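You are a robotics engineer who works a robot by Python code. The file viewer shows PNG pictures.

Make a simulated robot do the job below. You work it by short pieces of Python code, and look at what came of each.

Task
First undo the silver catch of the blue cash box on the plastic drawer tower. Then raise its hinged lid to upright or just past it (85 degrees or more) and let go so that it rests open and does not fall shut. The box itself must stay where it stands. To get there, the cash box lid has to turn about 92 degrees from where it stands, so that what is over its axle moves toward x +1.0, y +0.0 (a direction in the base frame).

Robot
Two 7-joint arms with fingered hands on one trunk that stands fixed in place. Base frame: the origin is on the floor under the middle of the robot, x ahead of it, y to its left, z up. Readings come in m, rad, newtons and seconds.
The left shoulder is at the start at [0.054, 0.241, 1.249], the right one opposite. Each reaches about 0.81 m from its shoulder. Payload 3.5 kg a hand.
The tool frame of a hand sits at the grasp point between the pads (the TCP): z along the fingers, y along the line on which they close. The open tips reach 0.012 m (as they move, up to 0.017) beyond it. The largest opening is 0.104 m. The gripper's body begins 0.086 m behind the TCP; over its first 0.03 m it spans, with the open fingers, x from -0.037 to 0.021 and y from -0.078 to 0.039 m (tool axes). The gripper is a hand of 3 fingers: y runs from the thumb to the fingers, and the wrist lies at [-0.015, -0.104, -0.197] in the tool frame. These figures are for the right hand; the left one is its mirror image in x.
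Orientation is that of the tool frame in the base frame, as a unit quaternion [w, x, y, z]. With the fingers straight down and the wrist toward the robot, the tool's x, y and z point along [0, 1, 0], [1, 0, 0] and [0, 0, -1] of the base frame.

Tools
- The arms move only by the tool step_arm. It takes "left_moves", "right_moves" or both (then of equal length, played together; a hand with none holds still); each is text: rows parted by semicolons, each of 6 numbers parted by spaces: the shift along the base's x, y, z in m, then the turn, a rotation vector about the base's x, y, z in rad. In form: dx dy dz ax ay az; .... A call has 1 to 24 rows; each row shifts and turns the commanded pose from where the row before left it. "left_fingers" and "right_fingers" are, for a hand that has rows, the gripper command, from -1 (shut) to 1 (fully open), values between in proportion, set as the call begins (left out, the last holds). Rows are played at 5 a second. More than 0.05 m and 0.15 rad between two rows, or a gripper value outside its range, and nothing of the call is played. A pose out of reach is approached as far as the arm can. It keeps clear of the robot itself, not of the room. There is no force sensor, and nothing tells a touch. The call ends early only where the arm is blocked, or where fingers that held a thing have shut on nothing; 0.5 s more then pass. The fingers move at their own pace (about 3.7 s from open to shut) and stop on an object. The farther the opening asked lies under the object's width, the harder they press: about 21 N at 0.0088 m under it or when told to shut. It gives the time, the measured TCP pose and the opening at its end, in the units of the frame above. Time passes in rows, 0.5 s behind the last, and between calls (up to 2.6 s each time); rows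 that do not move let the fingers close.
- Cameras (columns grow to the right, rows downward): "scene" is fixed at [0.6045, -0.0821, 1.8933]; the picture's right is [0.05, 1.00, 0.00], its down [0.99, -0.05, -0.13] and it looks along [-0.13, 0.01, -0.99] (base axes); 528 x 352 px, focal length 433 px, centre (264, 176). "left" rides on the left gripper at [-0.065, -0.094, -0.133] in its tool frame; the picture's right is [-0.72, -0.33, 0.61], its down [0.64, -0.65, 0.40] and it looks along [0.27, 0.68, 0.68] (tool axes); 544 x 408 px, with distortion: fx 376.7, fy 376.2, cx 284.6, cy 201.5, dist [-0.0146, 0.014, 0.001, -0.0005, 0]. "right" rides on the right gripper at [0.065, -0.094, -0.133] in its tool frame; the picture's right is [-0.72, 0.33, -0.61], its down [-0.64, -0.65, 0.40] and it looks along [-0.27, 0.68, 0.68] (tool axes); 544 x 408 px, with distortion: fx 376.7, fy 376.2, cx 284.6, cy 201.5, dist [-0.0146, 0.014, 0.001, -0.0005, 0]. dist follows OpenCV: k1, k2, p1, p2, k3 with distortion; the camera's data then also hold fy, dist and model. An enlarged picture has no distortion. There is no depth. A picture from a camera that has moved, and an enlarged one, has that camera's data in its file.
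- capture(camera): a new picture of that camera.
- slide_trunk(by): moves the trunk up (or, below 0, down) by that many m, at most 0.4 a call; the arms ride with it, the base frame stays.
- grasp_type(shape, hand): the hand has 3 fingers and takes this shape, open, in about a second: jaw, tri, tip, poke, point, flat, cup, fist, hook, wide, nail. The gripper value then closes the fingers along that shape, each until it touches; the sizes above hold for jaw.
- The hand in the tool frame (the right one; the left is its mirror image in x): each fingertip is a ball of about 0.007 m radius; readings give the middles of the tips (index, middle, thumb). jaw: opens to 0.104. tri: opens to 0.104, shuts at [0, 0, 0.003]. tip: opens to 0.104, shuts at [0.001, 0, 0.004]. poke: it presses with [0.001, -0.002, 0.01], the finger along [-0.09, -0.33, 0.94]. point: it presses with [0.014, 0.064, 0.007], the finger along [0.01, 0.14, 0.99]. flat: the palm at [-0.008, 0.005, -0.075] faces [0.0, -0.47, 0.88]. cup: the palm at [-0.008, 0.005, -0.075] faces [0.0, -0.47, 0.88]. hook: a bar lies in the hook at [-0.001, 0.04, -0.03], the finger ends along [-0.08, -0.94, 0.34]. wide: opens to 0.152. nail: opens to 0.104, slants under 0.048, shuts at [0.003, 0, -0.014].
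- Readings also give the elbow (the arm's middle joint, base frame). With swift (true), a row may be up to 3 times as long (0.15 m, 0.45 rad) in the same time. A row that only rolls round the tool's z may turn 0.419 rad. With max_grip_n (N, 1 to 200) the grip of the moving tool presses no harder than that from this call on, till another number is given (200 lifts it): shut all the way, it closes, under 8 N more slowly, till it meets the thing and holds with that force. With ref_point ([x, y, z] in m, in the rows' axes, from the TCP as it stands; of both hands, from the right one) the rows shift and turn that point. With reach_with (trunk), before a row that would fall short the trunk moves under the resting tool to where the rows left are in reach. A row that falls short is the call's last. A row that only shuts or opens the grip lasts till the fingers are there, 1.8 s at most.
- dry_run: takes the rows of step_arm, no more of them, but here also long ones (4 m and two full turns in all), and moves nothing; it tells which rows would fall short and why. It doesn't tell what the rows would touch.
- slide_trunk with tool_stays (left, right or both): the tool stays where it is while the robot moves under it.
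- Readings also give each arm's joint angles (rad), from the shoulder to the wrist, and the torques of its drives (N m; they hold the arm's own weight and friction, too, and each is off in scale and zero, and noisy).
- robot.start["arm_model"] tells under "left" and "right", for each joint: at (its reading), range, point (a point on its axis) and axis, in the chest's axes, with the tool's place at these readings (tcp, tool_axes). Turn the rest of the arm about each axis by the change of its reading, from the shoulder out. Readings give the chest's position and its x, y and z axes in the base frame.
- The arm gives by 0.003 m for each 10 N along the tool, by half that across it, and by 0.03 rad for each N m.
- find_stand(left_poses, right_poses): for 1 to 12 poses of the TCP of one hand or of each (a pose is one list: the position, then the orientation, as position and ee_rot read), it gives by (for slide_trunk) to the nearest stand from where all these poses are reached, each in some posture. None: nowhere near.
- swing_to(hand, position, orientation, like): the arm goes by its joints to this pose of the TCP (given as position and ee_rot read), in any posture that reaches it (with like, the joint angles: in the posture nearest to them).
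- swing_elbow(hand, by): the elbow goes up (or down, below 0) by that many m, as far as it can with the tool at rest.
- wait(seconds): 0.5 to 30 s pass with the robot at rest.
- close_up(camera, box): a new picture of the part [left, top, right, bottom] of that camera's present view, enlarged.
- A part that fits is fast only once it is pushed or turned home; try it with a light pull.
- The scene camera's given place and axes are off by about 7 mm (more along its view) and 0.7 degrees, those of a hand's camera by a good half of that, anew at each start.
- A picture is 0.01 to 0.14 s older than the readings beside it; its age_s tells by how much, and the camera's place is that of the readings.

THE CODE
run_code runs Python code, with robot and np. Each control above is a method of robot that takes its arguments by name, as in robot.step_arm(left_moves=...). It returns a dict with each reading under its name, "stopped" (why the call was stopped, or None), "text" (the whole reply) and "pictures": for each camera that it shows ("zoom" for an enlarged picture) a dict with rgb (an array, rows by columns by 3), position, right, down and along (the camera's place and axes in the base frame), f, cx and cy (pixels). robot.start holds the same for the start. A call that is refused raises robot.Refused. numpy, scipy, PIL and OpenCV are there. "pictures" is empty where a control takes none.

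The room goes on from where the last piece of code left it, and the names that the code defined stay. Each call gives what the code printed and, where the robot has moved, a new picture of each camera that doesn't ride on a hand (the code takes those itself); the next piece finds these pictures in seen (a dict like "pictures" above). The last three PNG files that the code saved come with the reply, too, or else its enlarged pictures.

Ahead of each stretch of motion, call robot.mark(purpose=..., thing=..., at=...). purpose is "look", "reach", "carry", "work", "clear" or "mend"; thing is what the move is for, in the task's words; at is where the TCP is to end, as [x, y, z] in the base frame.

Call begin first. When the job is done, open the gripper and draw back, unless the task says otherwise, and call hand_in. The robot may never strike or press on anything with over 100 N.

Request:
begin()

```text
The code runs in /workdir/runs/start0.
t: 0.0
left_position: [0.4703, 0.1358, 1.294]
left_ee_rot: [0.0, 0.707, 0.707, 0.001]
left_gripper_width: 0.1039
left_shape: jaw
left_fingertips: [[-0.0058, 0.0582, 0.0029], [0.0101, 0.0591, 0.0036], [0.0004, -0.0589, 0.0021]]
left_joint angles: [1.861, 0.508, -0.956, 1.806, 1.246, -2.011, 1.103]
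left_joint torques: [17.7, -0.79, 4.82, -1.68, -0.6, 0.39, 0.07]
left_elbow: [0.3204, 0.3666, 1.3156]
right_position: [0.4822, -0.2996, 1.2602]
right_ee_rot: [0.0, 0.707, 0.707, 0.0]
right_gripper_width: 0.1037
right_shape: jaw
right_fingertips: [[0.0055, 0.0578, 0.0031], [-0.0107, 0.0588, 0.0032], [0.0008, -0.0595, 0.0016]]
right_joint angles: [1.517, 0.84, -0.576, 1.866, 1.152, -2.011, 0.672]
right_joint torques: [9.57, 1.41, 5.08, -0.26, -0.32, 0.48, -0.05]
right_elbow: [0.266, -0.4545, 1.2413]
trunk travel left (down, up): [-0.345, 0.409]
chest position: [0.0339, -0.0012, 1.2507]
chest axes: [[0.9955, -0.0004, -0.0944], [0.0004, 1.0, 0.0], [0.0944, 0.0, 0.9955]]
at 0 s; pictures: scene
```

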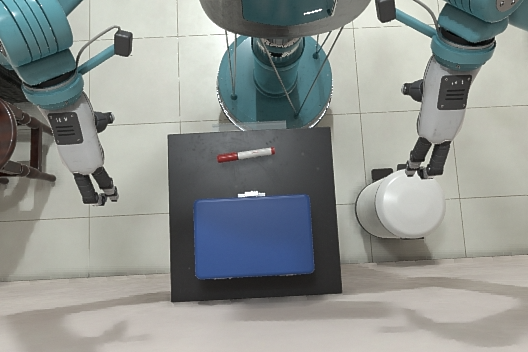

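```python
from PIL import Image
import json
print(robot.start.keys())
print(robot.start['arm_model'])
def sv(p,n):
    Image.fromarray(np.asarray(p['rgb']).astype('uint8')).save(n)
r=robot.close_up(camera='scene',box=[160,120,360,310]); z=r['pictures']; print(r['text']); 
for k,p in z.items(): sv(p,'z1.png'); print({a:b for a,b in p.items() if a!='rgb'}, p['rgb'].shape)
for c in ['left','right']:
    r=robot.capture(camera=c); p=r['pictures'][c]; sv(p,c+'0.png'); print({a:b for a,b in p.items() if a!='rgb'}); globals()['P0'+c]=p
```

```text
dict_keys(['stopped', 'text', 't', 'left_position', 'left_ee_rot', 'left_gripper_width', 'left_shape', 'left_fingertips', 'left_joint angles', 'left_joint torques', 'left_elbow', 'right_position', 'right_ee_rot', 'right_gripper_width', 'right_shape', 'right_fingertips', 'right_joint angles', 'right_joint torques', 'right_elbow', 'trunk travel left (down, up)', 'chest position', 'chest axes', 'pictures', 'arm_model'])
{'left': {'at': [1.86104, 0.50841, -0.95696, 1.80642, 1.24686, -2.0101, 1.1034], 'range': [[-1.15192, 2.96706], [-0.40143, 2.56563], [-2.56563, 2.56563], [0.03491, 2.51327], [-2.86234, 2.86234], [-2.00713, 2.00713], [-3.00197, 3.00197]], 'point': [[0.02, 0.1735, 0.0], [0.02, 0.2405, 0.0], [0.0957, 0.2846, 0.0226], [0.2786, 0.3668, 0.0945], [0.3048, 0.3036, 0.1585], [0.3077, 0.1507, 0.27], [0.3447, 0.1507, 0.2293]], 'axis': [[0.0, -1.0, 0.0], [-0.2862, 0.0, 0.9582], [-0.837, -0.4868, -0.25], [0.5026, -0.5031, -0.703], [-0.015, 0.808, -0.589], [-0.6594, -0.4508, -0.6016], [-0.6739, -0.0003, 0.7388]], 'slides': [False, False, False, False, False, False, False], 'tcp': [0.4301, 0.1356, 0.0833], 'tool_axes': [[-0.0004, 1.0, 0.0], [0.9956, 0.0004, 0.0936], [0.0936, 0.0001, -0.9956]]}, 'right': {'at': [1.51721, 0.83915, -0.57544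, 1.86611, 1.15139, -2.0101, 0.67282], 'range': [[-1.15192, 2.96706], [-0.40143, 2.56563], [-2.56563, 2.56563], [0.03491, 2.51327], [-2.86234, 2.86234], [-2.00713, 2.00713], [-3.00197, 3.00197]], 'point': [[0.02, -0.1735, 0.0], [0.02, -0.2405, 0.0], [0.0804, -0.3079, -0.0032], [0.2341, -0.4545, 0.0126], [0.2772, -0.4216, 0.089], [0.3218, -0.3148, 0.2387], [0.3589, -0.3148, 0.1981]], 'axis': [[0.0, -1.0, 0.0], [-0.0536, 0.0, -0.9986], [0.6671, -0.7441, -0.0358], [-0.5942, -0.5605, 0.5769], [0.2357, 0.5644, 0.7912], [0.4604, -0.7818, 0.4205], [0.6744, 0.0, -0.7384]], 'slides': [False, False, False, False, False, False, False], 'tcp': [0.4444, -0.2997, 0.0522], 'tool_axes': [[-0.0003, 1.0, -0.0003], [0.9956, 0.0004, 0.0942], [0.0942, -0.0003, -0.9956]]}}
1.85 times; it has an f, cx and cy of its own
{'position': array([ 0.6045, -0.0821,  1.8933]), 'right': array([0.0531, 0.9986, 0.    ]), 'down': array([ 0.99  , -0.0527, -0.131 ]), 'along': array([-0.1308,  0.007 , -0.9914]), 'f': 801.8, 'cx': 271.4, 'cy': 103.7, 'age_s': 0.058} (352, 528, 3)
{'position': array([0.3753, 0.0697, 1.4258]), 'right': array([-0.3255, -0.72  , -0.6129]), 'down': array([-0.6536,  0.6398, -0.4044]), 'along': array([ 0.6833,  0.269 , -0.6788]), 'f': 376.7, 'cx': 284.6, 'cy': 201.5, 'fy': 376.2, 'dist': array([-0.0146,  0.014 ,  0.001 , -0.0005,  0.    ]), 'model': 'radial', 'age_s': 0.044}
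{'position': array([ 0.3869, -0.2352,  1.3939]), 'right': array([ 0.3262, -0.7184,  0.6144]), 'down': array([-0.6531, -0.6411, -0.4029]), 'along': array([ 0.6833, -0.2699, -0.6783]), 'f': 376.7, 'cx': 284.6, 'cy': 201.5, 'fy': 376.2, 'dist': array([-0.0146,  0.014 ,  0.001 , -0.0005,  0.    ]), 'model': 'radial', 'age_s': 0.024}
at 0 s; pictures: z1.png, left0.png, right0.png
```

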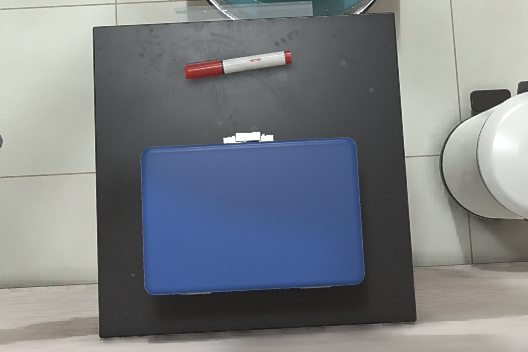

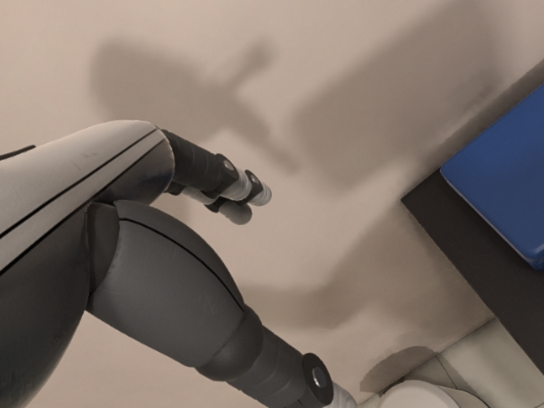

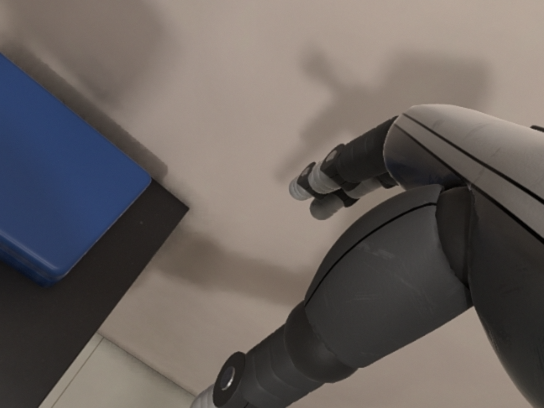

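```python
import cv2
S0=robot.start['pictures']['scene']
def ray(p,u,v):
    if 'dist' in p and p['dist'] is not None:
        K=np.array([[p['f'],0,p['cx']],[0,p.get('fy',p['f']),p['cy']],[0,0,1.]])
        x,y=cv2.undistortPoints(np.array([[[u,v]]],float),K,np.array(p['dist'],float))[0,0]
    else:
        x=(u-p['cx'])/p['f'];y=(v-p['cy'])/p['f']
    d=np.array(p['right'])*x+np.array(p['down'])*y+np.array(p['along'])
    return np.array(p['position'],float),d/np.linalg.norm(d)
def tri(*obs):
    A=np.zeros((3,3));b=np.zeros(3);R=[]
    for p,u,v in obs:
        o,d=ray(p,u,v);M=np.eye(3)-np.outer(d,d);A+=M;b+=M@o;R.append((o,M))
    X=np.linalg.solve(A,b)
    return X.round(4),[round(float(np.linalg.norm(M@(X-o))),4) for o,M in R]
def atz(p,u,v,z):
    o,d=ray(p,u,v);return (o+d*(z-o[2])/d[2]).round(4)
def proj(p,X):
    d=np.array(X)-p['position'];x=d@p['right'];y=d@p['down'];z=d@p['along']
    if 'dist' in p and p['dist'] is not None:
        K=np.array([[p['f'],0,p['cx']],[0,p.get('fy',p['f']),p['cy']],[0,0,1.]])
        return cv2.projectPoints(np.array([[x,y,z]],float),np.zeros(3),np.zeros(3),K,np.array(p['dist'],float))[0][0,0]
    return np.array([p['cx']+p['f']*x/z,p['cy']+p['f']*y/z])
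Z1=z['zoom']
print('tower far left',tri((Z1,416,322),(P0left,401,200)))
print('tower far right',tri((Z1,100,337),(P0right,189,208)))
print('box far left',tri((Z1,363,281),(P0left,441,170)))
print('box far right',tri((Z1,148,292),(P0right,151,179)))
r=robot.close_up(camera='scene',box=[222,175,282,215]); Z2=r['pictures']['zoom']; sv(Z2,'z2.png')
r=robot.close_up(camera='scene',box=[185,180,325,290]); Z3=r['pictures']['zoom']; sv(Z3,'z3.png')
```

```text
tower far left (array([0.7541, 0.0946, 0.8629]), [0.0034, 0.0034])
tower far right (array([ 0.7476, -0.2979,  0.8801]), [0.0025, 0.0025])
box far left (array([0.6926, 0.022 , 0.95  ]), [0.0031, 0.0031])
box far right (array([ 0.6893, -0.2253,  0.9603]), [0.002, 0.002])
at 0 s; pictures: z2.png, z3.png
```

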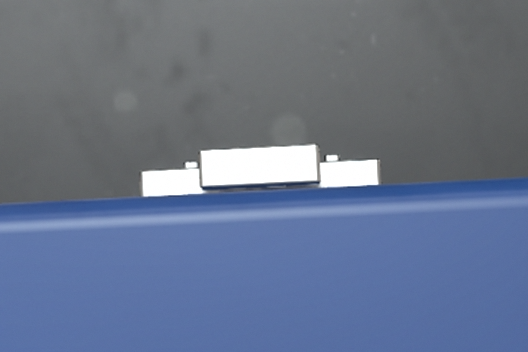

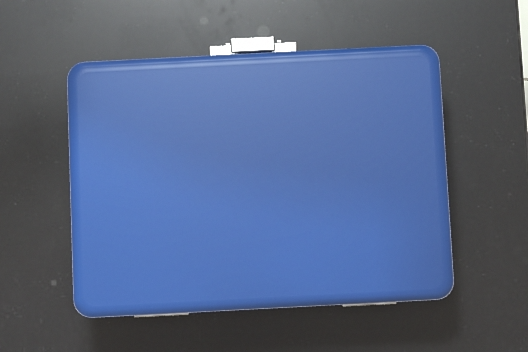

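```python
for n,(u,v) in dict(nr=(67,63),nl=(438,44),fl=(455,300),fr=(74,319),h1a=(134,317),h1b=(189,314),h2a=(343,306),h2b=(397,303)).items():
    print(n,atz(Z3,u,v,0.95))
for n,(u,v) in dict(a=(201,151),b=(318,145),c=(202,187),d=(319,181),e=(141,171),f=(380,159),g=(142,196),h=(380,185),pin1=(191,164),pin2=(333,157)).items():
    print(n,atz(Z2,u,v,0.94))
for n,(u,v) in dict(nr=(93,27),nl=(394,13),fl=(416,322),fr=(100,337),m1=(186,72),m2=(291,57)).items():
    print(n,atz(Z1,u,v,0.87))
r=robot.close_up(camera='scene',box=[233,182,271,207]); Z4=r['pictures']['zoom']; sv(Z4,'z4.png')
r=robot.close_up(camera='right',box=[0,130,240,310]); ZR=r['pictures']['zoom']; sv(ZR,'zr.png')
r=robot.close_up(camera='left',box=[344,130,544,280]); ZL=r['pictures']['zoom']; sv(ZL,'zl.png')
```

```text
nr [ 0.5239 -0.232   0.95  ]
nl [0.5244 0.0216 0.95  ]
fl [0.696  0.0214 0.95  ]
fr [ 0.6949 -0.2328  0.95  ]
h1a [ 0.6957 -0.1928  0.95  ]
h1b [ 0.6957 -0.1562  0.95  ]
h2a [ 0.6959 -0.0534  0.95  ]
h2b [ 0.6959 -0.0173  0.95  ]
a [ 0.5125 -0.1196  0.94  ]
b [ 0.5125 -0.0902  0.94  ]
c [ 0.5215 -0.1198  0.94  ]
d [ 0.5216 -0.0904  0.94  ]
e [ 0.5167 -0.1349  0.94  ]
f [ 0.5169 -0.0748  0.94  ]
g [ 0.523  -0.1349  0.94  ]
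h [ 0.5234 -0.0751  0.94  ]
pin1 [ 0.5156 -0.1222  0.94  ]
pin2 [ 0.5157 -0.0865  0.94  ]
nr [ 0.3564 -0.3018  0.87  ]
nl [0.3586 0.0915 0.87  ]
fl [0.7523 0.09   0.87  ]
fr [ 0.7495 -0.3026  0.87  ]
m1 [ 0.4223 -0.183   0.87  ]
m2 [ 0.4098 -0.0462  0.87  ]
at 0 s; pictures: z4.png, zr.png, zl.png
```

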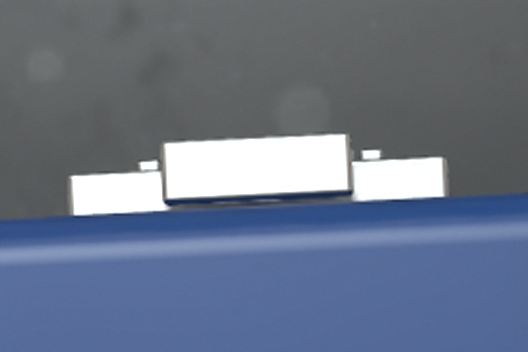

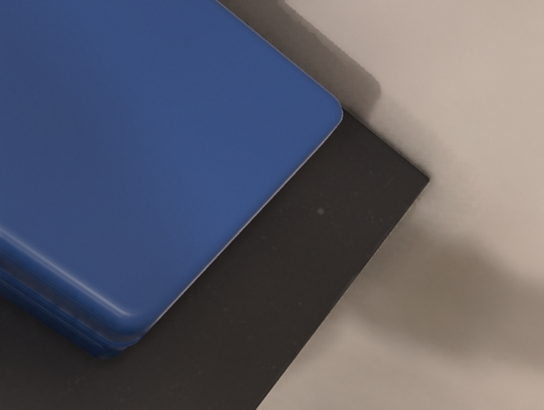

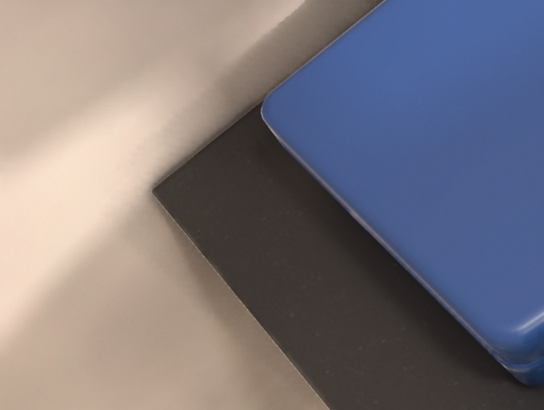

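```python
from scipy.spatial.transform import Rotation as Rot, Slerp
R0=np.array([[0,1,0],[1,0,0],[0,0,-1.]]).T
def ori(tilt,yaw=0,roll=0):
    return Rot.from_euler('z',yaw,degrees=True)*Rot.from_euler('y',-tilt,degrees=True)*Rot.from_matrix(R0)*Rot.from_euler('z',roll,degrees=True)
def q2R(q): return Rot.from_quat([q[1],q[2],q[3],q[0]])
def R2q(R): q=R.as_quat(); return [q[3],q[0],q[1],q[2]]
cmd={'right':(np.array(robot.start['right_position']),q2R(robot.start['right_ee_rot'])),'left':(np.array(robot.start['left_position']),q2R(robot.start['left_ee_rot']))}
def seg(a,b,ds=0.035,da=0.1,n=None):
    (p0,Ra),(p1,Rb)=a,b; p1=np.array(p1,float)
    rv=(Rb*Ra.inv()).as_rotvec()
    if n is None: n=max(1,int(np.ceil(max(np.linalg.norm(p1-p0)/ds,np.linalg.norm(rv)/da))))
    return [(p0+(p1-p0)*k/n,Rot.from_rotvec(rv*k/n)*Ra) for k in range(1,n+1)]
def rows(start,poses):
    out=[];p,R=start
    for q,Q in poses:
        out.append(' '.join('%.5f'%x for x in list(np.array(q)-p)+list((Q*R.inv()).as_rotvec())));p,R=np.array(q),Q
    return '; '.join(out)
for tgt in [([0.43,-0.13,0.99],ori(35)),([0.43,-0.14,0.99],ori(35,15)),([0.47,-0.12,0.93],ori(50,0)),([0.47,-0.12,0.93],ori(60,20))]:
    r=robot.dry_run(right_moves=rows(cmd['right'],seg(cmd['right'],tgt)));print(r['text'])
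```

```text
right hand would fall short: row 6, 7, 8, 9, 10 (row 6: joint 4 at its end (1 is at the shoulder); short by 0.007 m and 0.017 rad; another posture of the arm reaches the last pose; with reach_with the robot looks for a place from which the rows are in reach)
right fingertips at the last pose, as now bent (base frame): [[0.479, -0.124, 1.021], [0.48, -0.141, 1.021], [0.382, -0.13, 0.955]]
right hand would fall short: row 7, 8, 9, 10 (row 7: joint 4 at its end (1 is at the shoulder); short by 0.03 m and 0.07 rad; another posture of the arm reaches the last pose; with reach_with the robot looks for a place from which the rows are in reach)
right fingertips at the last pose, as now bent (base frame): [[0.475, -0.121, 1.021], [0.481, -0.137, 1.021], [0.384, -0.152, 0.955]]
every row is in reach
right fingertips at the last pose, as now bent (base frame): [[0.509, -0.114, 0.973], [0.51, -0.131, 0.973], [0.433, -0.12, 0.884]]
every row is in reach
right fingertips at the last pose, as now bent (base frame): [[0.497, -0.104, 0.979], [0.504, -0.119, 0.98], [0.443, -0.13, 0.879]]
at 0 s; pictures: scene
```

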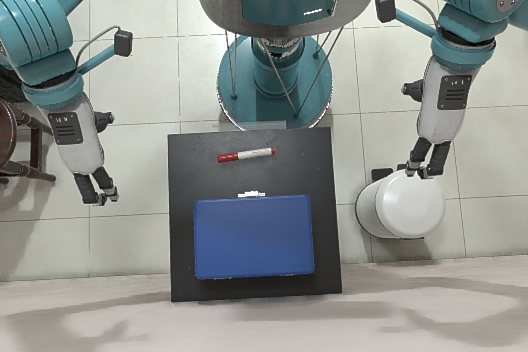

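```python
for tgt in [([0.44,-0.12,0.96],ori(30)),([0.445,-0.115,0.965],ori(30)),([0.45,-0.115,0.97],ori(28)),([0.44,-0.115,0.97],ori(22))]:
    r=robot.dry_run(right_moves=rows(cmd['right'],seg(cmd['right'],tgt)));print(r['text'])
```

```text
every row is in reach
right fingertips at the last pose, as now bent (base frame): [[0.491, -0.114, 0.987], [0.493, -0.131, 0.986], [0.389, -0.12, 0.929]]
every row is in reach
right fingertips at the last pose, as now bent (base frame): [[0.496, -0.109, 0.992], [0.497, -0.126, 0.992], [0.394, -0.115, 0.935]]
every row is in reach
right fingertips at the last pose, as now bent (base frame): [[0.502, -0.109, 0.995], [0.503, -0.126, 0.995], [0.398, -0.115, 0.941]]
every row is in reach
right fingertips at the last pose, as now bent (base frame): [[0.494, -0.109, 0.99], [0.496, -0.126, 0.989], [0.385, -0.115, 0.947]]
at 0 s; pictures: scene
```

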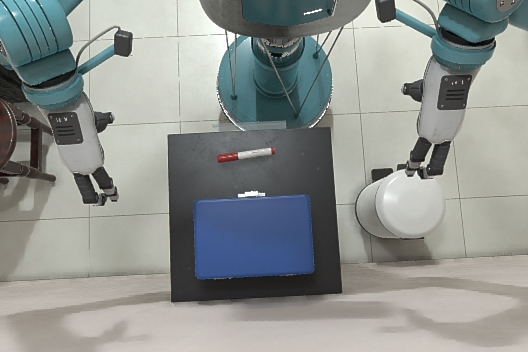

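```python
def go(poses,hand='right',fingers=None,**kw):
    a={hand+'_moves':rows(cmd[hand],poses)}
    if fingers is not None: a[hand+'_fingers']=fingers
    r=robot.step_arm(**a,**kw)
    global last; last=r
    if r['stopped']: 
        print('STOPPED',r['stopped']); cmd[hand]=(np.array(r[hand+'_position']),q2R(r[hand+'_ee_rot']))
    else: cmd[hand]=(np.array(poses[-1][0]),poses[-1][1])
    show(r,hand); return r
def tips(r,hand='right'):
    return (np.array(r[hand+'_position'])+q2R(r[hand+'_ee_rot']).apply(np.array(r[hand+'_fingertips']))).round(4)
def show(r,hand='right'):
    print('t',r['t'],'pos',r[hand+'_position'],'cmd',cmd[hand][0].round(4),'roterr',(q2R(r[hand+'_ee_rot'])*cmd[hand][1].inv()).as_rotvec().round(4),'w',r[hand+'_gripper_width'])
    print(' tips',tips(r,hand).tolist(),'\n q',r[hand+'_joint angles'],'tau',r[hand+'_joint torques'],'elbow',r[hand+'_elbow'],'chest',r['chest position'])
def cap(c,n):
    p=robot.capture(camera=c)['pictures'][c]; sv(p,n); return p
def zoom(c,box,n):
    p=robot.close_up(camera=c,box=[int(round(b)) for b in box])['pictures']['zoom']; sv(p,n); return p
def zoomat(c,P,X,w,n):
    u,v=proj(P,X); H,W=P['rgb'].shape[:2]; h=w*H/W
    l=min(max(u-w/2,0),W-w); t=min(max(v-h/2,0),H-h)
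    return zoom(c,[l,t,l+w,t+h],n)
tgt=([0.44,-0.12,0.96],ori(30))
robot.mark(purpose='reach',thing='silver catch of the blue cash box',at=tgt[0])
r=go(seg(cmd['right'],tgt))
P1=cap('right','p1.png')
P1z=zoomat('right',P1,[0.517,-0.105,0.93],130,'p1z.png')
```

```text
t 2.7 pos [0.4389, -0.1181, 0.9612] cmd [ 0.44 -0.12  0.96] roterr [-0.0051 -0.0058 -0.0028] w 0.1038
 tips [[0.4904, -0.1126, 0.9877], [0.4912, -0.1288, 0.9882], [0.3884, -0.1173, 0.9298]] 
 q [0.794, 0.684, -1.412, 2.335, -0.37, -1.6, 1.426] tau [6.7, 2.69, 4.86, 3.2, -0.78, 0.2, 0.05] elbow [0.2215, -0.4076, 1.058] chest [0.034, -0.0012, 1.2508]
at 3 s; pictures: scene, p1.png, p1z.png
```

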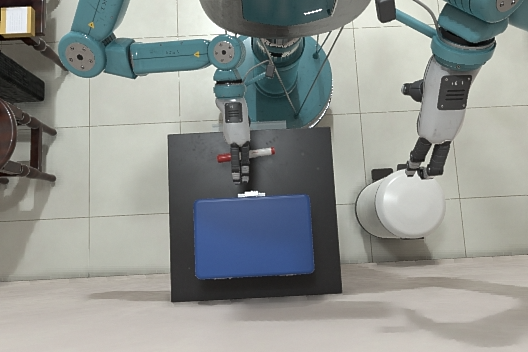

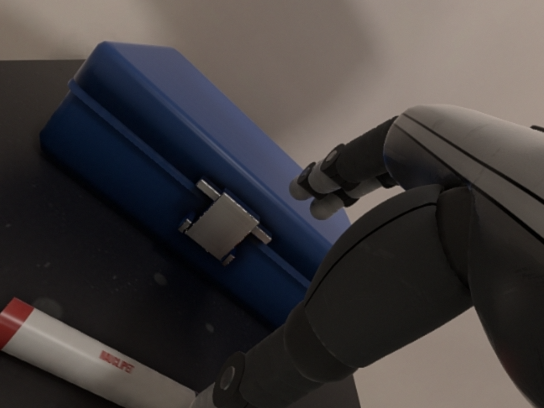

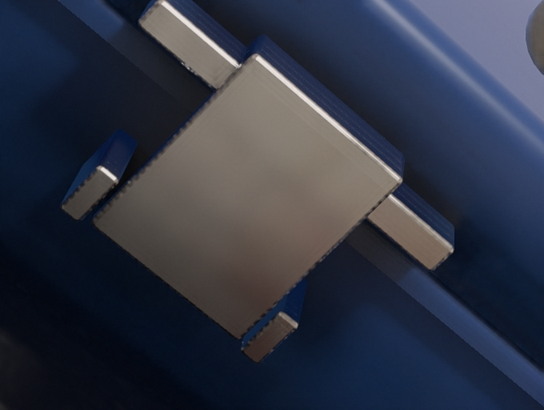

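```python
def upright(p,X,f,W=800,H=600,gain=1.8,n='u.png'):
    al=np.array(X)-p['position'];al/=np.linalg.norm(al)
    ri=np.cross(al,[0,0,1.]);ri/=np.linalg.norm(ri);dn=np.cross(al,ri)
    uu,vv=np.meshgrid(np.arange(W),np.arange(H))
    d=al+((uu-W/2)/f)[...,None]*ri+((vv-H/2)/f)[...,None]*dn
    x=d@p['right']/(d@p['along']);y=d@p['down']/(d@p['along'])
    if p.get('dist') is not None:
        k1,k2,p1,p2,k3=p['dist'];r2=x*x+y*y;s=1+k1*r2+k2*r2*r2
        x,y=x*s+2*p1*x*y+p2*(r2+2*x*x),y*s+p1*(r2+2*y*y)+2*p2*x*y
    im=cv2.remap(np.asarray(p['rgb']).astype('uint8'),(p['cx']+p['f']*x).astype('f4'),(p['cy']+p.get('fy',p['f'])*y).astype('f4'),cv2.INTER_CUBIC)
    im=(255*(im/255.)**(1/gain)).astype('uint8')
    q=dict(rgb=im,position=p['position'],right=ri,down=dn,along=al,f=f,cx=W/2,cy=H/2);sv(q,n);return q
P1z=zoom('right',[160,165,290,275],'p1z.png')
c=atz(P1,224,226,0.915);print(c)
U1=upright(P1z,c,2400,n='u1.png')
U1w=upright(P1,c,650,n='u1w.png')
print({a:b for a,b in P1z.items() if a!='rgb'})
```

```text
[ 0.5501 -0.1092  0.915 ]
{'position': array([ 0.2908, -0.0525,  1.0279]), 'right': array([-0.0295, -0.7166,  0.6969]), 'down': array([-0.363 , -0.6419, -0.6754]), 'along': array([ 0.9314, -0.2729, -0.2412]), 'f': 1399.7, 'cx': 493.6, 'cy': 136.0, 'age_s': 0.033}
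at 3 s; pictures: p1z.png, u1.png, u1w.png
```

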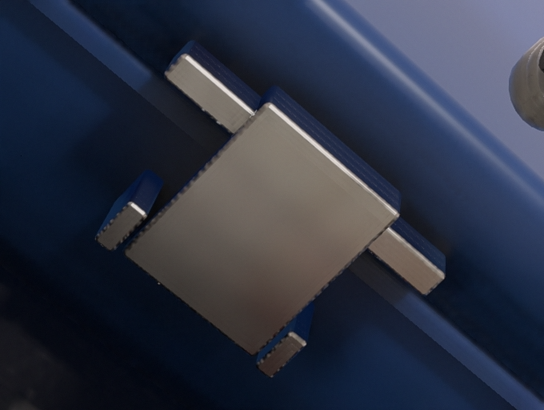

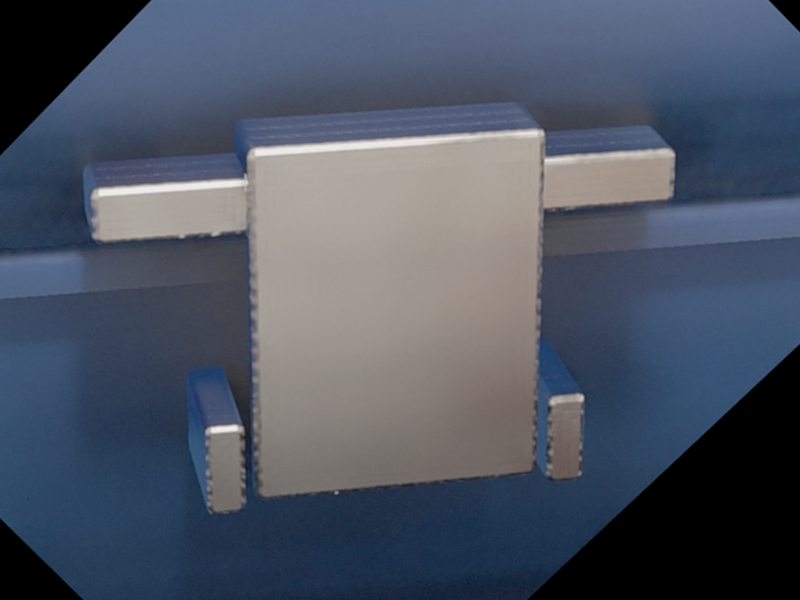

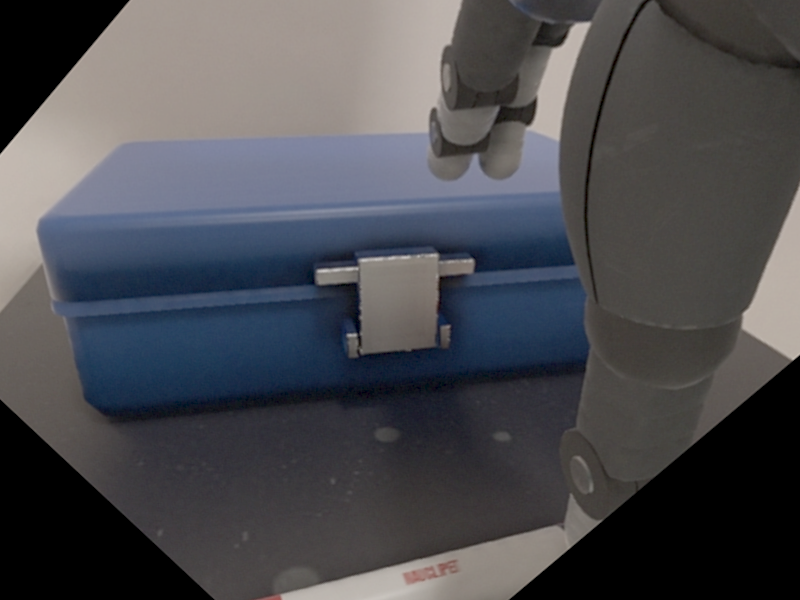

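```python
def atx(p,u,v,x):
    o,d=ray(p,u,v);return (o+d*(x-o[0])/d[0]).round(4)
print('plate top L',tri((U1,248,149),(Z2,318,145)))
print('plate top R',tri((U1,545,129),(Z2,201,151)))
print('plate top back L',tri((U1,236,121),(Z2,319,183)))
print('plate top back R',tri((U1,521,102),(Z2,202,189)))
print('bar L',tri((U1,92,189),(Z2,380,159)))
print('bar R',tri((U1,675,149),(Z2,141,171)))
print('lug L',tri((U1,225,428),(Z2,333,155)))
print('lug R',tri((U1,568,396),(Z2,191,162)))
for n,(u,v,x) in dict(plbotL=(256,497,0.5115),plbotR=(535,472,0.5115),barbotL=(95,242,0.5155),barbotR=(675,197,0.5155),lugbotL=(228,513,0.5115),lugbotR=(567,478,0.5115),rimtop=(40,252,0.521),rimbot=(40,295,0.521)).items():
    print(n,atx(U1,u,v,x))
for n,(u,v,x) in dict(boxbot=(300,397,0.524),lidtop=(380,200,0.527)).items():
    print(n,atx(U1w,u,v,x))
print('tips',[proj(U1w,t).round(1) for t in tips(last)])
S1=seen['scene'];print([proj(S1,t).round(1) for t in tips(last)])
Z5=zoom('scene',[210,150,290,204],'z5.png');print([proj(Z5,t).round(1) for t in tips(last)])
print('marker',tri((P1,17,328),(Z1,285,58)))
```

```text
plate top L (array([ 0.5136, -0.088 ,  0.9485]), [0.0021, 0.0021])
plate top R (array([ 0.5137, -0.1178,  0.9484]), [0.0015, 0.0015])
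plate top back L (array([ 0.5231, -0.0882,  0.9483]), [0.0021, 0.0021])
plate top back R (array([ 0.5231, -0.118 ,  0.9482]), [0.0016, 0.0016])
bar L (array([ 0.5174, -0.0727,  0.9441]), [0.0021, 0.0021])
bar R (array([ 0.5175, -0.1332,  0.9437]), [0.0015, 0.0015])
lug L (array([ 0.5134, -0.0846,  0.9181]), [0.002, 0.002])
lug R (array([ 0.5135, -0.1214,  0.918 ]), [0.0018, 0.0018])
plbotL [ 0.5115 -0.0854  0.9108]
plbotR [ 0.5115 -0.1155  0.9105]
barbotL [ 0.5155 -0.0704  0.9392]
barbotR [ 0.5155 -0.1312  0.9391]
lugbotL [ 0.5115 -0.0824  0.9093]
lugbotR [ 0.5115 -0.1191  0.9094]
rimtop [ 0.521  -0.0652  0.9364]
rimbot [ 0.521  -0.0649  0.9317]
boxbot [ 0.524  -0.0615  0.8869]
lidtop [ 0.527  -0.0964  0.9667]
tips [array([450.5, 160.7]), array([497.9, 156.6]), array([598.7, 522.5])]
[array([246.7, 179.5]), array([239. , 180.2]), array([243.5, 138.2])]
[array([242.4, 192. ]), array([192.4, 196.9]), array([221.5, -76.9])]
marker (array([ 0.4136, -0.0519,  0.8852]), [0.0026, 0.0026])
at 3 s; pictures: z5.png
```

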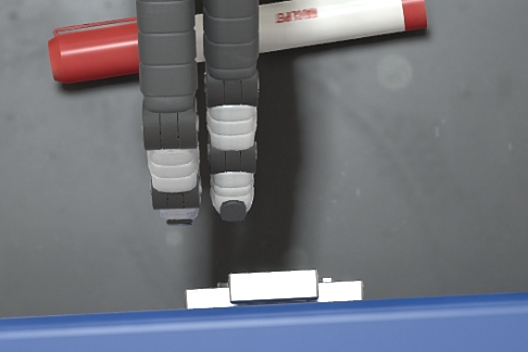

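```python
YC=-0.1006
def gval(w): return w/0.104*2-1
def fpose(X,tilt,off):
    R=ori(tilt);return (np.array(X,float)-R.apply(off),R)
foff=np.array([-0.0025,0.0195,0.004])
tgt=fpose([0.510,YC,0.967],26,foff)
robot.mark(purpose='reach',thing='silver catch of the blue cash box',at=tgt[0].round(4).tolist())
ps=seg(cmd['right'],tgt,n=14)
# ease in, so that the fingers have narrowed before the hand comes down
a,b=cmd['right'],tgt
def ease(a,b,n,fn):
    rv=(b[1]*a[1].inv()).as_rotvec()
    return [(a[0]+(b[0]-a[0])*fn(k/n),Rot.from_rotvec(rv*fn(k/n))*a[1]) for k in range(1,n+1)]
ps=ease(a,b,16,lambda s:s**1.4)
print(robot.dry_run(right_moves=rows(a,ps))['text'])
r=go(ps,fingers=gval(0.025));print(r['right_fingertips'])
P2=cap('right','p2.png')
P2z=zoomat('right',P2,[0.514,YC,0.945],220,'p2z.png')
U2=upright(P2z,[0.514,YC,0.945],1700,n='u2.png')
Z6=zoom('scene',[220,165,286,209],'z6.png')
print([proj(U2,t).round(1) for t in tips(last)],[proj(Z6,t).round(1) for t in tips(last)])
```

```text
every row is in reach
right fingertips at the last pose, as now bent (base frame): [[0.544, -0.093, 0.985], [0.545, -0.11, 0.985], [0.438, -0.099, 0.935]]
t 6.3 pos [0.4918, -0.0982, 0.9621] cmd [ 0.4907 -0.0981  0.962 ] roterr [-0.0035  0.0016 -0.0037] w 0.0241
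 tips [[0.5116, -0.0915, 0.9672], [0.5106, -0.1097, 0.9661], [0.4741, -0.0984, 0.9507]] 
 q [0.899, 0.588, -1.325, 2.154, -0.152, -1.525, 1.372] tau [8.75, 1.83, 5.39, 2.82, -0.75, 0.08, 0.04] elbow [0.2522, -0.3862, 1.0677] chest [0.0339, -0.0012, 1.2508]
[[0.0068, 0.02, 0.004], [-0.0114, 0.0187, 0.0047], [-0.0002, -0.0209, 0.0025]]
[array([332.1, 146.9]), array([485.2, 135.3]), array([533.1, 429.1])] [array([298.7, 199.1]), array([231. , 199.4]), array([267.6,  70.7])]
at 6 s; pictures: scene, p2z.png, u2.png, z6.png
```

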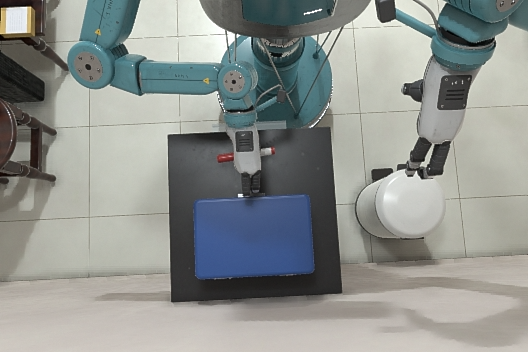

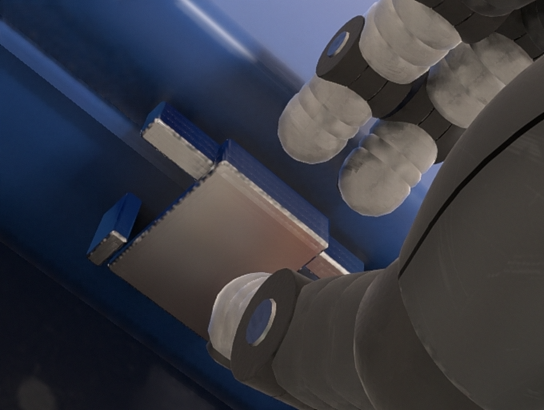

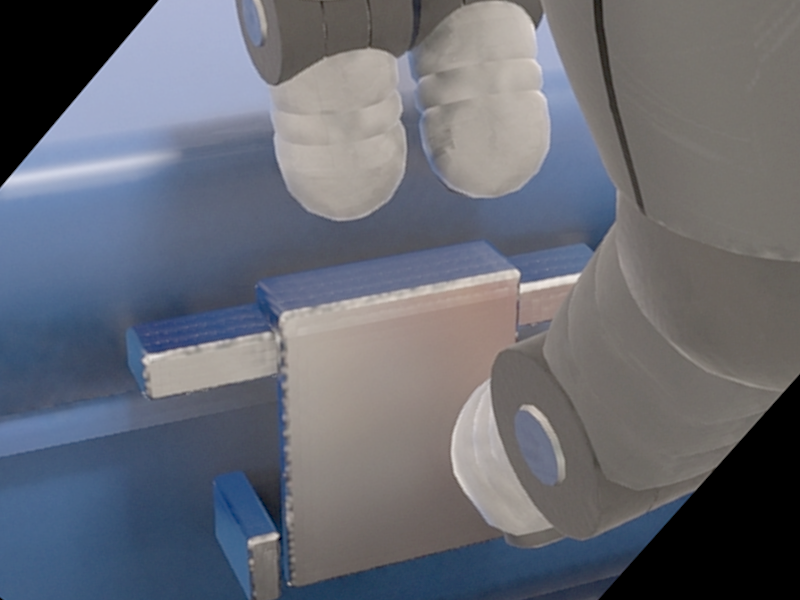

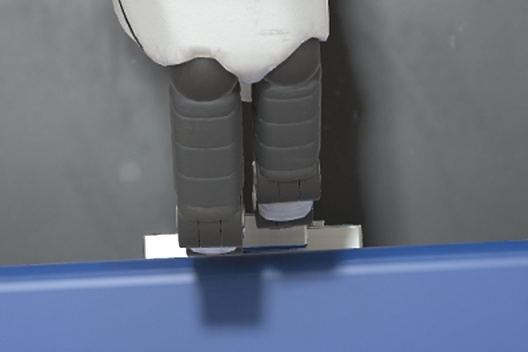

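```python
def aty(p,u,v,y):
    o,d=ray(p,u,v);return (o+d*(y-o[1])/d[1]).round(4)
print('plate top L',tri((U1,248,149),(U2,280,314)))
print('plate top R',tri((U1,545,129),(U2,520,269)))
print('plate back L',tri((U1,236,121),(U2,257,283)))
print('plate back R',tri((U1,521,102),(U2,485,240)))
print('plate bot L',tri((U1,256,497),(U2,290,586)))
print('bar L',tri((U1,92,189),(U2,144,356)))
print('bar L bot',tri((U1,95,242),(U2,149,399)))
print('bar L back',tri((U1,84,166),(U2,127,328)))
print('lug L',tri((U1,225,428),(U2,263,536)))
print('index DIP',aty(P2z,338,44,-0.0915+0.008),'index tip',aty(P2z,313,128,-0.0915),'mid tip',aty(P2z,373,182,-0.1097))
print('thumb IP',aty(P2z,262,320,-0.0984+0.009))
print('y-fixed: top L',aty(U2,280,314,-0.0856),aty(U2,257,283,-0.0856))
U2w=upright(P2,[0.514,YC,0.975],600,n='u2w.png')
```

```text
plate top L (array([ 0.5088, -0.0844,  0.9497]), [0.0008, 0.0008])
plate top R (array([ 0.5091, -0.1145,  0.9495]), [0.0008, 0.0008])
plate back L (array([ 0.5169, -0.0845,  0.9498]), [0.0009, 0.0009])
plate back R (array([ 0.5188, -0.1145,  0.949 ]), [0.0009, 0.0009])
plate bot L (array([ 0.5079, -0.0842,  0.9123]), [0.0008, 0.0008])
bar L (array([ 0.5126, -0.0695,  0.9454]), [0.0008, 0.0008])
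bar L bot (array([ 0.5118, -0.0695,  0.9402]), [0.0008, 0.0008])
bar L back (array([ 0.5202, -0.0694,  0.9452]), [0.0008, 0.0008])
lug L (array([ 0.5086, -0.0813,  0.9201]), [0.0008, 0.0008])
index DIP [ 0.5126 -0.0835  0.9828] index tip [ 0.5083 -0.0915  0.9676] mid tip [ 0.5099 -0.1097  0.9663]
thumb IP [ 0.4557 -0.0894  0.9624]
y-fixed: top L [ 0.5143 -0.0856  0.946 ] [ 0.5229 -0.0856  0.946 ]
at 6 s; pictures: u2w.png
```

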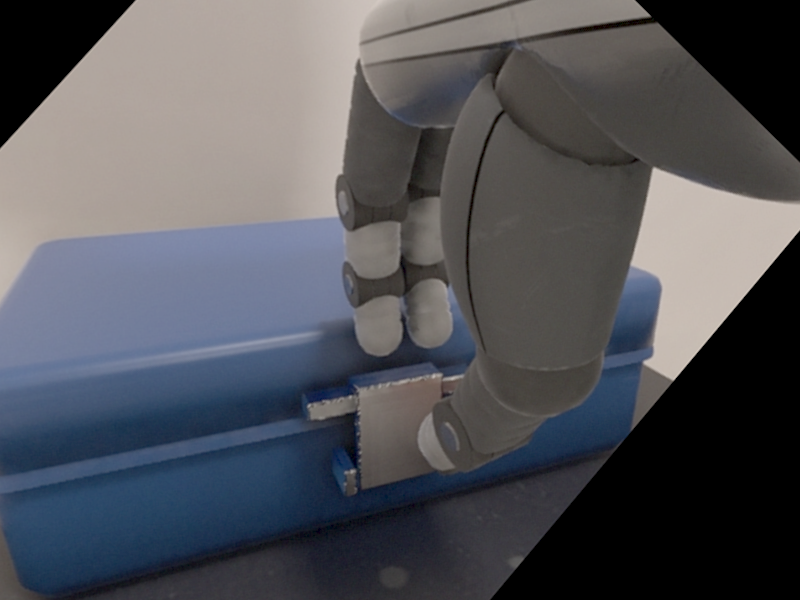

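```python
from scipy.optimize import least_squares
T1=np.array([[0.4904,-0.1126,0.9877],[0.4912,-0.1288,0.9882]]);T2=tips(last)
obs=[ # name,pic,cam,view,u,v,sigma px
('tL',U1,'h',1,248,149,3),('tL',U2,'h',2,280,314,3),('tL',Z2,'s',0,319,145,2),
('tR',U1,'h',1,545,129,3),('tR',U2,'h',2,520,269,3),('tR',Z2,'s',0,200,151,2),
('bL',U1,'h',1,236,121,3),('bL',U2,'h',2,257,283,3),('bL',Z2,'s',0,320,184,2),
('bR',U1,'h',1,521,102,3),('bR',U2,'h',2,485,240,3),('bR',Z2,'s',0,202,190,2),
('barL',U1,'h',1,92,189,3),('barL',U2,'h',2,144,356,3),('barL',Z2,'s',0,381,159,2),
('barR',U1,'h',1,675,149,3),('barR',Z2,'s',0,140,171,2),
('barLb',U1,'h',1,95,242,3),('barLb',U2,'h',2,149,399,3),
('barLback',U1,'h',1,84,166,3),('barLback',U2,'h',2,127,328,3),
('botL',U1,'h',1,256,497,3),('botL',U2,'h',2,290,586,3),
('lugL',U1,'h',1,225,428,3),('lugL',U2,'h',2,263,536,3),('lugL',Z2,'s',0,333,155,2),
('twR',Z1,'s',0,100,337,1),('twR',P0right,'h',3,189,208,1),
('i1',U1w,'h',1,449,159,3),('m1',U1w,'h',1,501,158,3),('i1',Z5,'s',0,232,198,4),('m1',Z5,'s',0,178,201,4),
('i2',U2,'h',2,341,155,5),('m2',U2,'h',2,486,135,5)]
known={'i1':T1[0],'m1':T1[1],'i2':T2[0],'m2':T2[1]}
def adj(p,e,ev=None):
    A=np.array([p['right'],p['down'],p['along']]).T
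    pos=p['position']+A@e[:3];A=A@Rot.from_rotvec(e[3:]).as_matrix()
    if ev is not None:
        c=p['position']+0.17*A[:,2]; Q=Rot.from_rotvec(ev[3:]).as_matrix(); pos=c+Q@(pos-c)+ev[:3];A=Q@A
    return pos,A
def BA(obs,known,base):
    names=sorted({o[0] for o in obs});nv=max(o[3] for o in obs)
    X0=[known[n] if n in known else tri(*[(o[1],o[4],o[5]) for o in obs if o[0]==n])[0] for n in names]
    def res(x):
        eh,es=x[:6],x[6:12];ev=x[12:12+6*nv].reshape(nv,6);X=x[12+6*nv:].reshape(-1,3);r=[]
        for n,p,c,vw,u,v,s in obs:
            b=base[vw];d=ray(p,u,v)[1];dl=np.array([b['right'],b['down'],b['along']])@d
            pos,A=adj(b,eh if c=='h' else es,ev[vw-1] if c=='h' else None)
            w=X[names.index(n)]-pos;w/=np.linalg.norm(w);dd=A@dl;dd/=np.linalg.norm(dd)
            r+=list((w-dd)*p['f']/s)
        for n in known: r+=list((X[names.index(n)]-known[n])/0.0008)
        r+=list(eh/np.repeat([0.0025,0.004],3))+list(es/np.array([.004,.004,.008,.007,.007,.007]))+list((ev/np.repeat([0.0005,0.002],3)).ravel())
        return np.array(r)
    s=least_squares(res,np.r_[np.zeros(12+6*nv),np.ravel(X0)],x_scale=0.001)
    sd=np.sqrt(np.diag(np.linalg.inv(s.jac.T@s.jac)))
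    print('cost',s.cost,'eh',s.x[:6].round(4),'es',s.x[6:12].round(4))
    for i,n in enumerate(names): print(n,s.x[12+6*nv+3*i:][:3].round(4),sd[12+6*nv+3*i:][:3].round(4))
    return s.x
xb=BA(obs,known,{0:S0,1:P1,2:P2,3:P0right})
```

```text
cost 5.686426139527241 eh [ 0.0001 -0.0003  0.0008 -0.0002 -0.0017 -0.0019] es [ 0.001  -0.0004 -0.0013  0.0018  0.0039 -0.0011]
bL [ 0.5212 -0.0851  0.9481] [0.0011 0.0007 0.0008]
bR [ 0.5211 -0.1149  0.9482] [0.0011 0.0007 0.0008]
barL [ 0.5155 -0.0697  0.9442] [0.0011 0.0007 0.0008]
barLb [ 0.5151 -0.0697  0.9387] [0.0024 0.0008 0.0013]
barLback [ 0.5236 -0.0697  0.9437] [0.0026 0.0008 0.0013]
barR [ 0.5153 -0.1301  0.944 ] [0.0011 0.0007 0.0008]
botL [ 0.5109 -0.0846  0.9106] [0.0022 0.0008 0.0015]
i1 [ 0.4905 -0.112   0.9876] [0.0007 0.0006 0.0007]
i2 [ 0.5114 -0.0921  0.9671] [0.0008 0.0006 0.0006]
lugL [ 0.5114 -0.0816  0.9186] [0.0011 0.0007 0.0009]
m1 [ 0.4909 -0.1288  0.9878] [0.0007 0.0006 0.0007]
m2 [ 0.5108 -0.1097  0.9666] [0.0007 0.0006 0.0006]
tL [ 0.5116 -0.0848  0.9486] [0.0011 0.0007 0.0008]
tR [ 0.5114 -0.1149  0.9486] [0.001  0.0007 0.0008]
twR [ 0.7465 -0.2952  0.8797] [0.0034 0.0023 0.0073]
at 6 s; pictures: none, as the robot has not moved
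```

```python
YC=-0.1
foff=np.array([-0.0023,0.0193,0.0043])
tgt=fpose([0.5145,YC,0.9535],45,foff)
mid=fpose([0.5135,YC,0.962],45,foff)
robot.mark(purpose='reach',thing='silver catch of the blue cash box',at=tgt[0].round(4).tolist())
ps=seg(cmd['right'],mid,n=5)+seg(mid,tgt,n=4)
print(robot.dry_run(right_moves=rows(cmd['right'],ps))['text'])
r=go(ps);print(r['right_fingertips'])
def look(X,tag,w=220,f=1700):
    P=cap('right','p%s.png'%tag);Pz=zoomat('right',P,X,w,'p%sz.png'%tag)
    Uw=upright(P,X,600,n='u%sw.png'%tag);U=upright(Pz,X,f,n='u%s.png'%tag)
    print('tips in U',[proj(U,t).round(1) for t in tips(last)])
    return P,Pz,U,Uw
P3,P3z,U3,U3w=look([0.514,YC,0.945],'3')
Z7=zoom('scene',[220,165,286,209],'z7.png')
```

```text
every row is in reach
right fingertips at the last pose, as now bent (base frame): [[0.514, -0.092, 0.955], [0.513, -0.109, 0.954], [0.484, -0.098, 0.926]]
t 8.3 pos [0.4982, -0.0981, 0.9447] cmd [ 0.4978 -0.0977  0.9429] roterr [ 0.0011 -0.0014 -0.0026] w 0.0241
 tips [[0.5152, -0.0914, 0.956], [0.5147, -0.1096, 0.9546], [0.4852, -0.0982, 0.9281]] 
 q [0.761, 0.586, -1.456, 2.03, -0.709, -1.41, 1.585] tau [7.02, 1.22, 4.75, 3.3, -0.86, 0.01, 0.07] elbow [0.2184, -0.3857, 1.0391] chest [0.0339, -0.0011, 1.2508]
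[[0.0068, 0.02, 0.004], [-0.0114, 0.0187, 0.0047], [-0.0002, -0.0209, 0.0025]]
tips in U [array([323.2, 203.8]), array([476.5, 211.2]), array([489. , 512.4])]
at 8 s; pictures: scene, u3w.png, u3.png, z7.png
```

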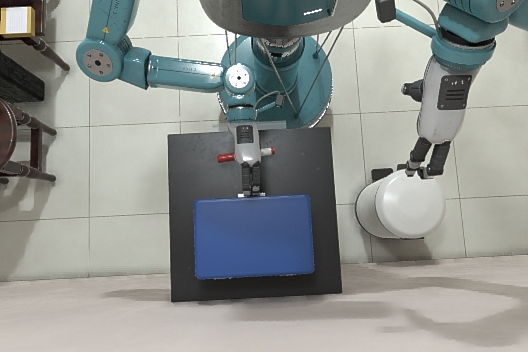

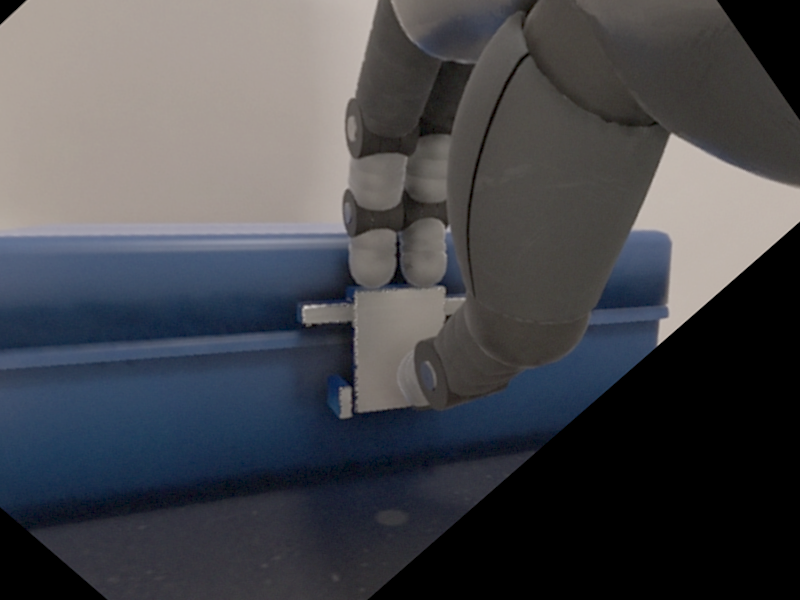

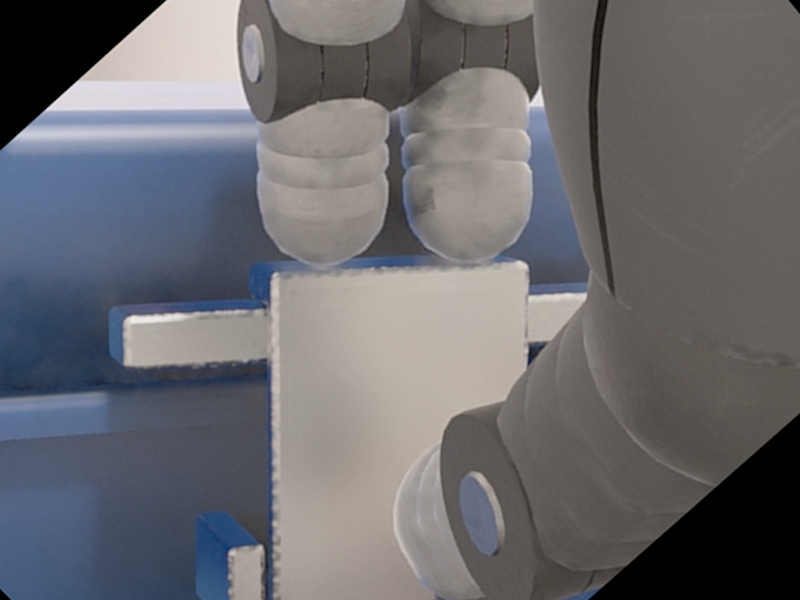

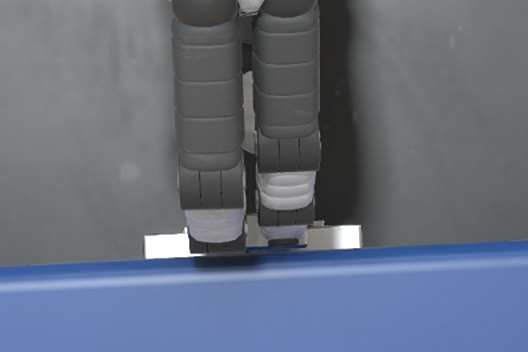

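```python
PV=np.array([0.514,YC,0.914])
def cpath(deg,pre=0.003):
    f=np.radians(deg);a=0.0005+0.007*f;b=0.0414
    if a>0.007:
        g=(a-0.007)/0.007;a=0.007+(0.007-pre)*np.sin(g);b=0.0344+(0.007-pre)*np.cos(g)
    else: b-=pre
    return PV+a*np.array([np.cos(f),0,np.sin(f)])+b*np.array([-np.sin(f),0,np.cos(f)])
ps=[fpose(cpath(d),45,foff) for d in [0,2,5,9,13,18,23,29,35]]
print([cpath(d).round(4) for d in [0,10,20,35,50,70,90]])
robot.mark(purpose='work',thing='silver catch of the blue cash box',at=ps[-1][0].round(4).tolist())
r=go(ps);print(r['right_fingertips'])
P4,P4z,U4,U4w=look([0.508,YC,0.938],'4')
Z8=zoom('scene',[220,165,286,209],'z8.png')
```

```text
[array([ 0.5145, -0.1   ,  0.9524]), array([ 0.509 , -0.1   ,  0.9521]), array([ 0.5036, -0.1   ,  0.9511]), array([ 0.4959, -0.1   ,  0.9482]), array([ 0.4888, -0.1   ,  0.9437]), array([ 0.4809, -0.1   ,  0.9347]), array([ 0.4764, -0.1   ,  0.9234])]
t 10.4 pos [0.4783, -0.0979, 0.9391] cmd [ 0.4792 -0.0977  0.9376] roterr [ 0.0011 -0.0014 -0.0026] w 0.0239
 tips [[0.4949, -0.0919, 0.9485], [0.4948, -0.1094, 0.949], [0.4653, -0.098, 0.9225]] 
 q [0.737, 0.595, -1.492, 2.063, -0.749, -1.45, 1.595] tau [6.52, 1.66, 4.33, 2.94, -0.91, -0.02, 0.07] elbow [0.2152, -0.3832, 1.0337] chest [0.0339, -0.0012, 1.2506]
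[[0.0061, 0.0184, 0.0051], [-0.0114, 0.0187, 0.0047], [-0.0002, -0.0209, 0.0025]]
tips in U [array([369.5, 224.6]), array([516.6, 215.4]), array([524.8, 517.4])]
at 10 s; pictures: scene, u4w.png, u4.png, z8.png
```

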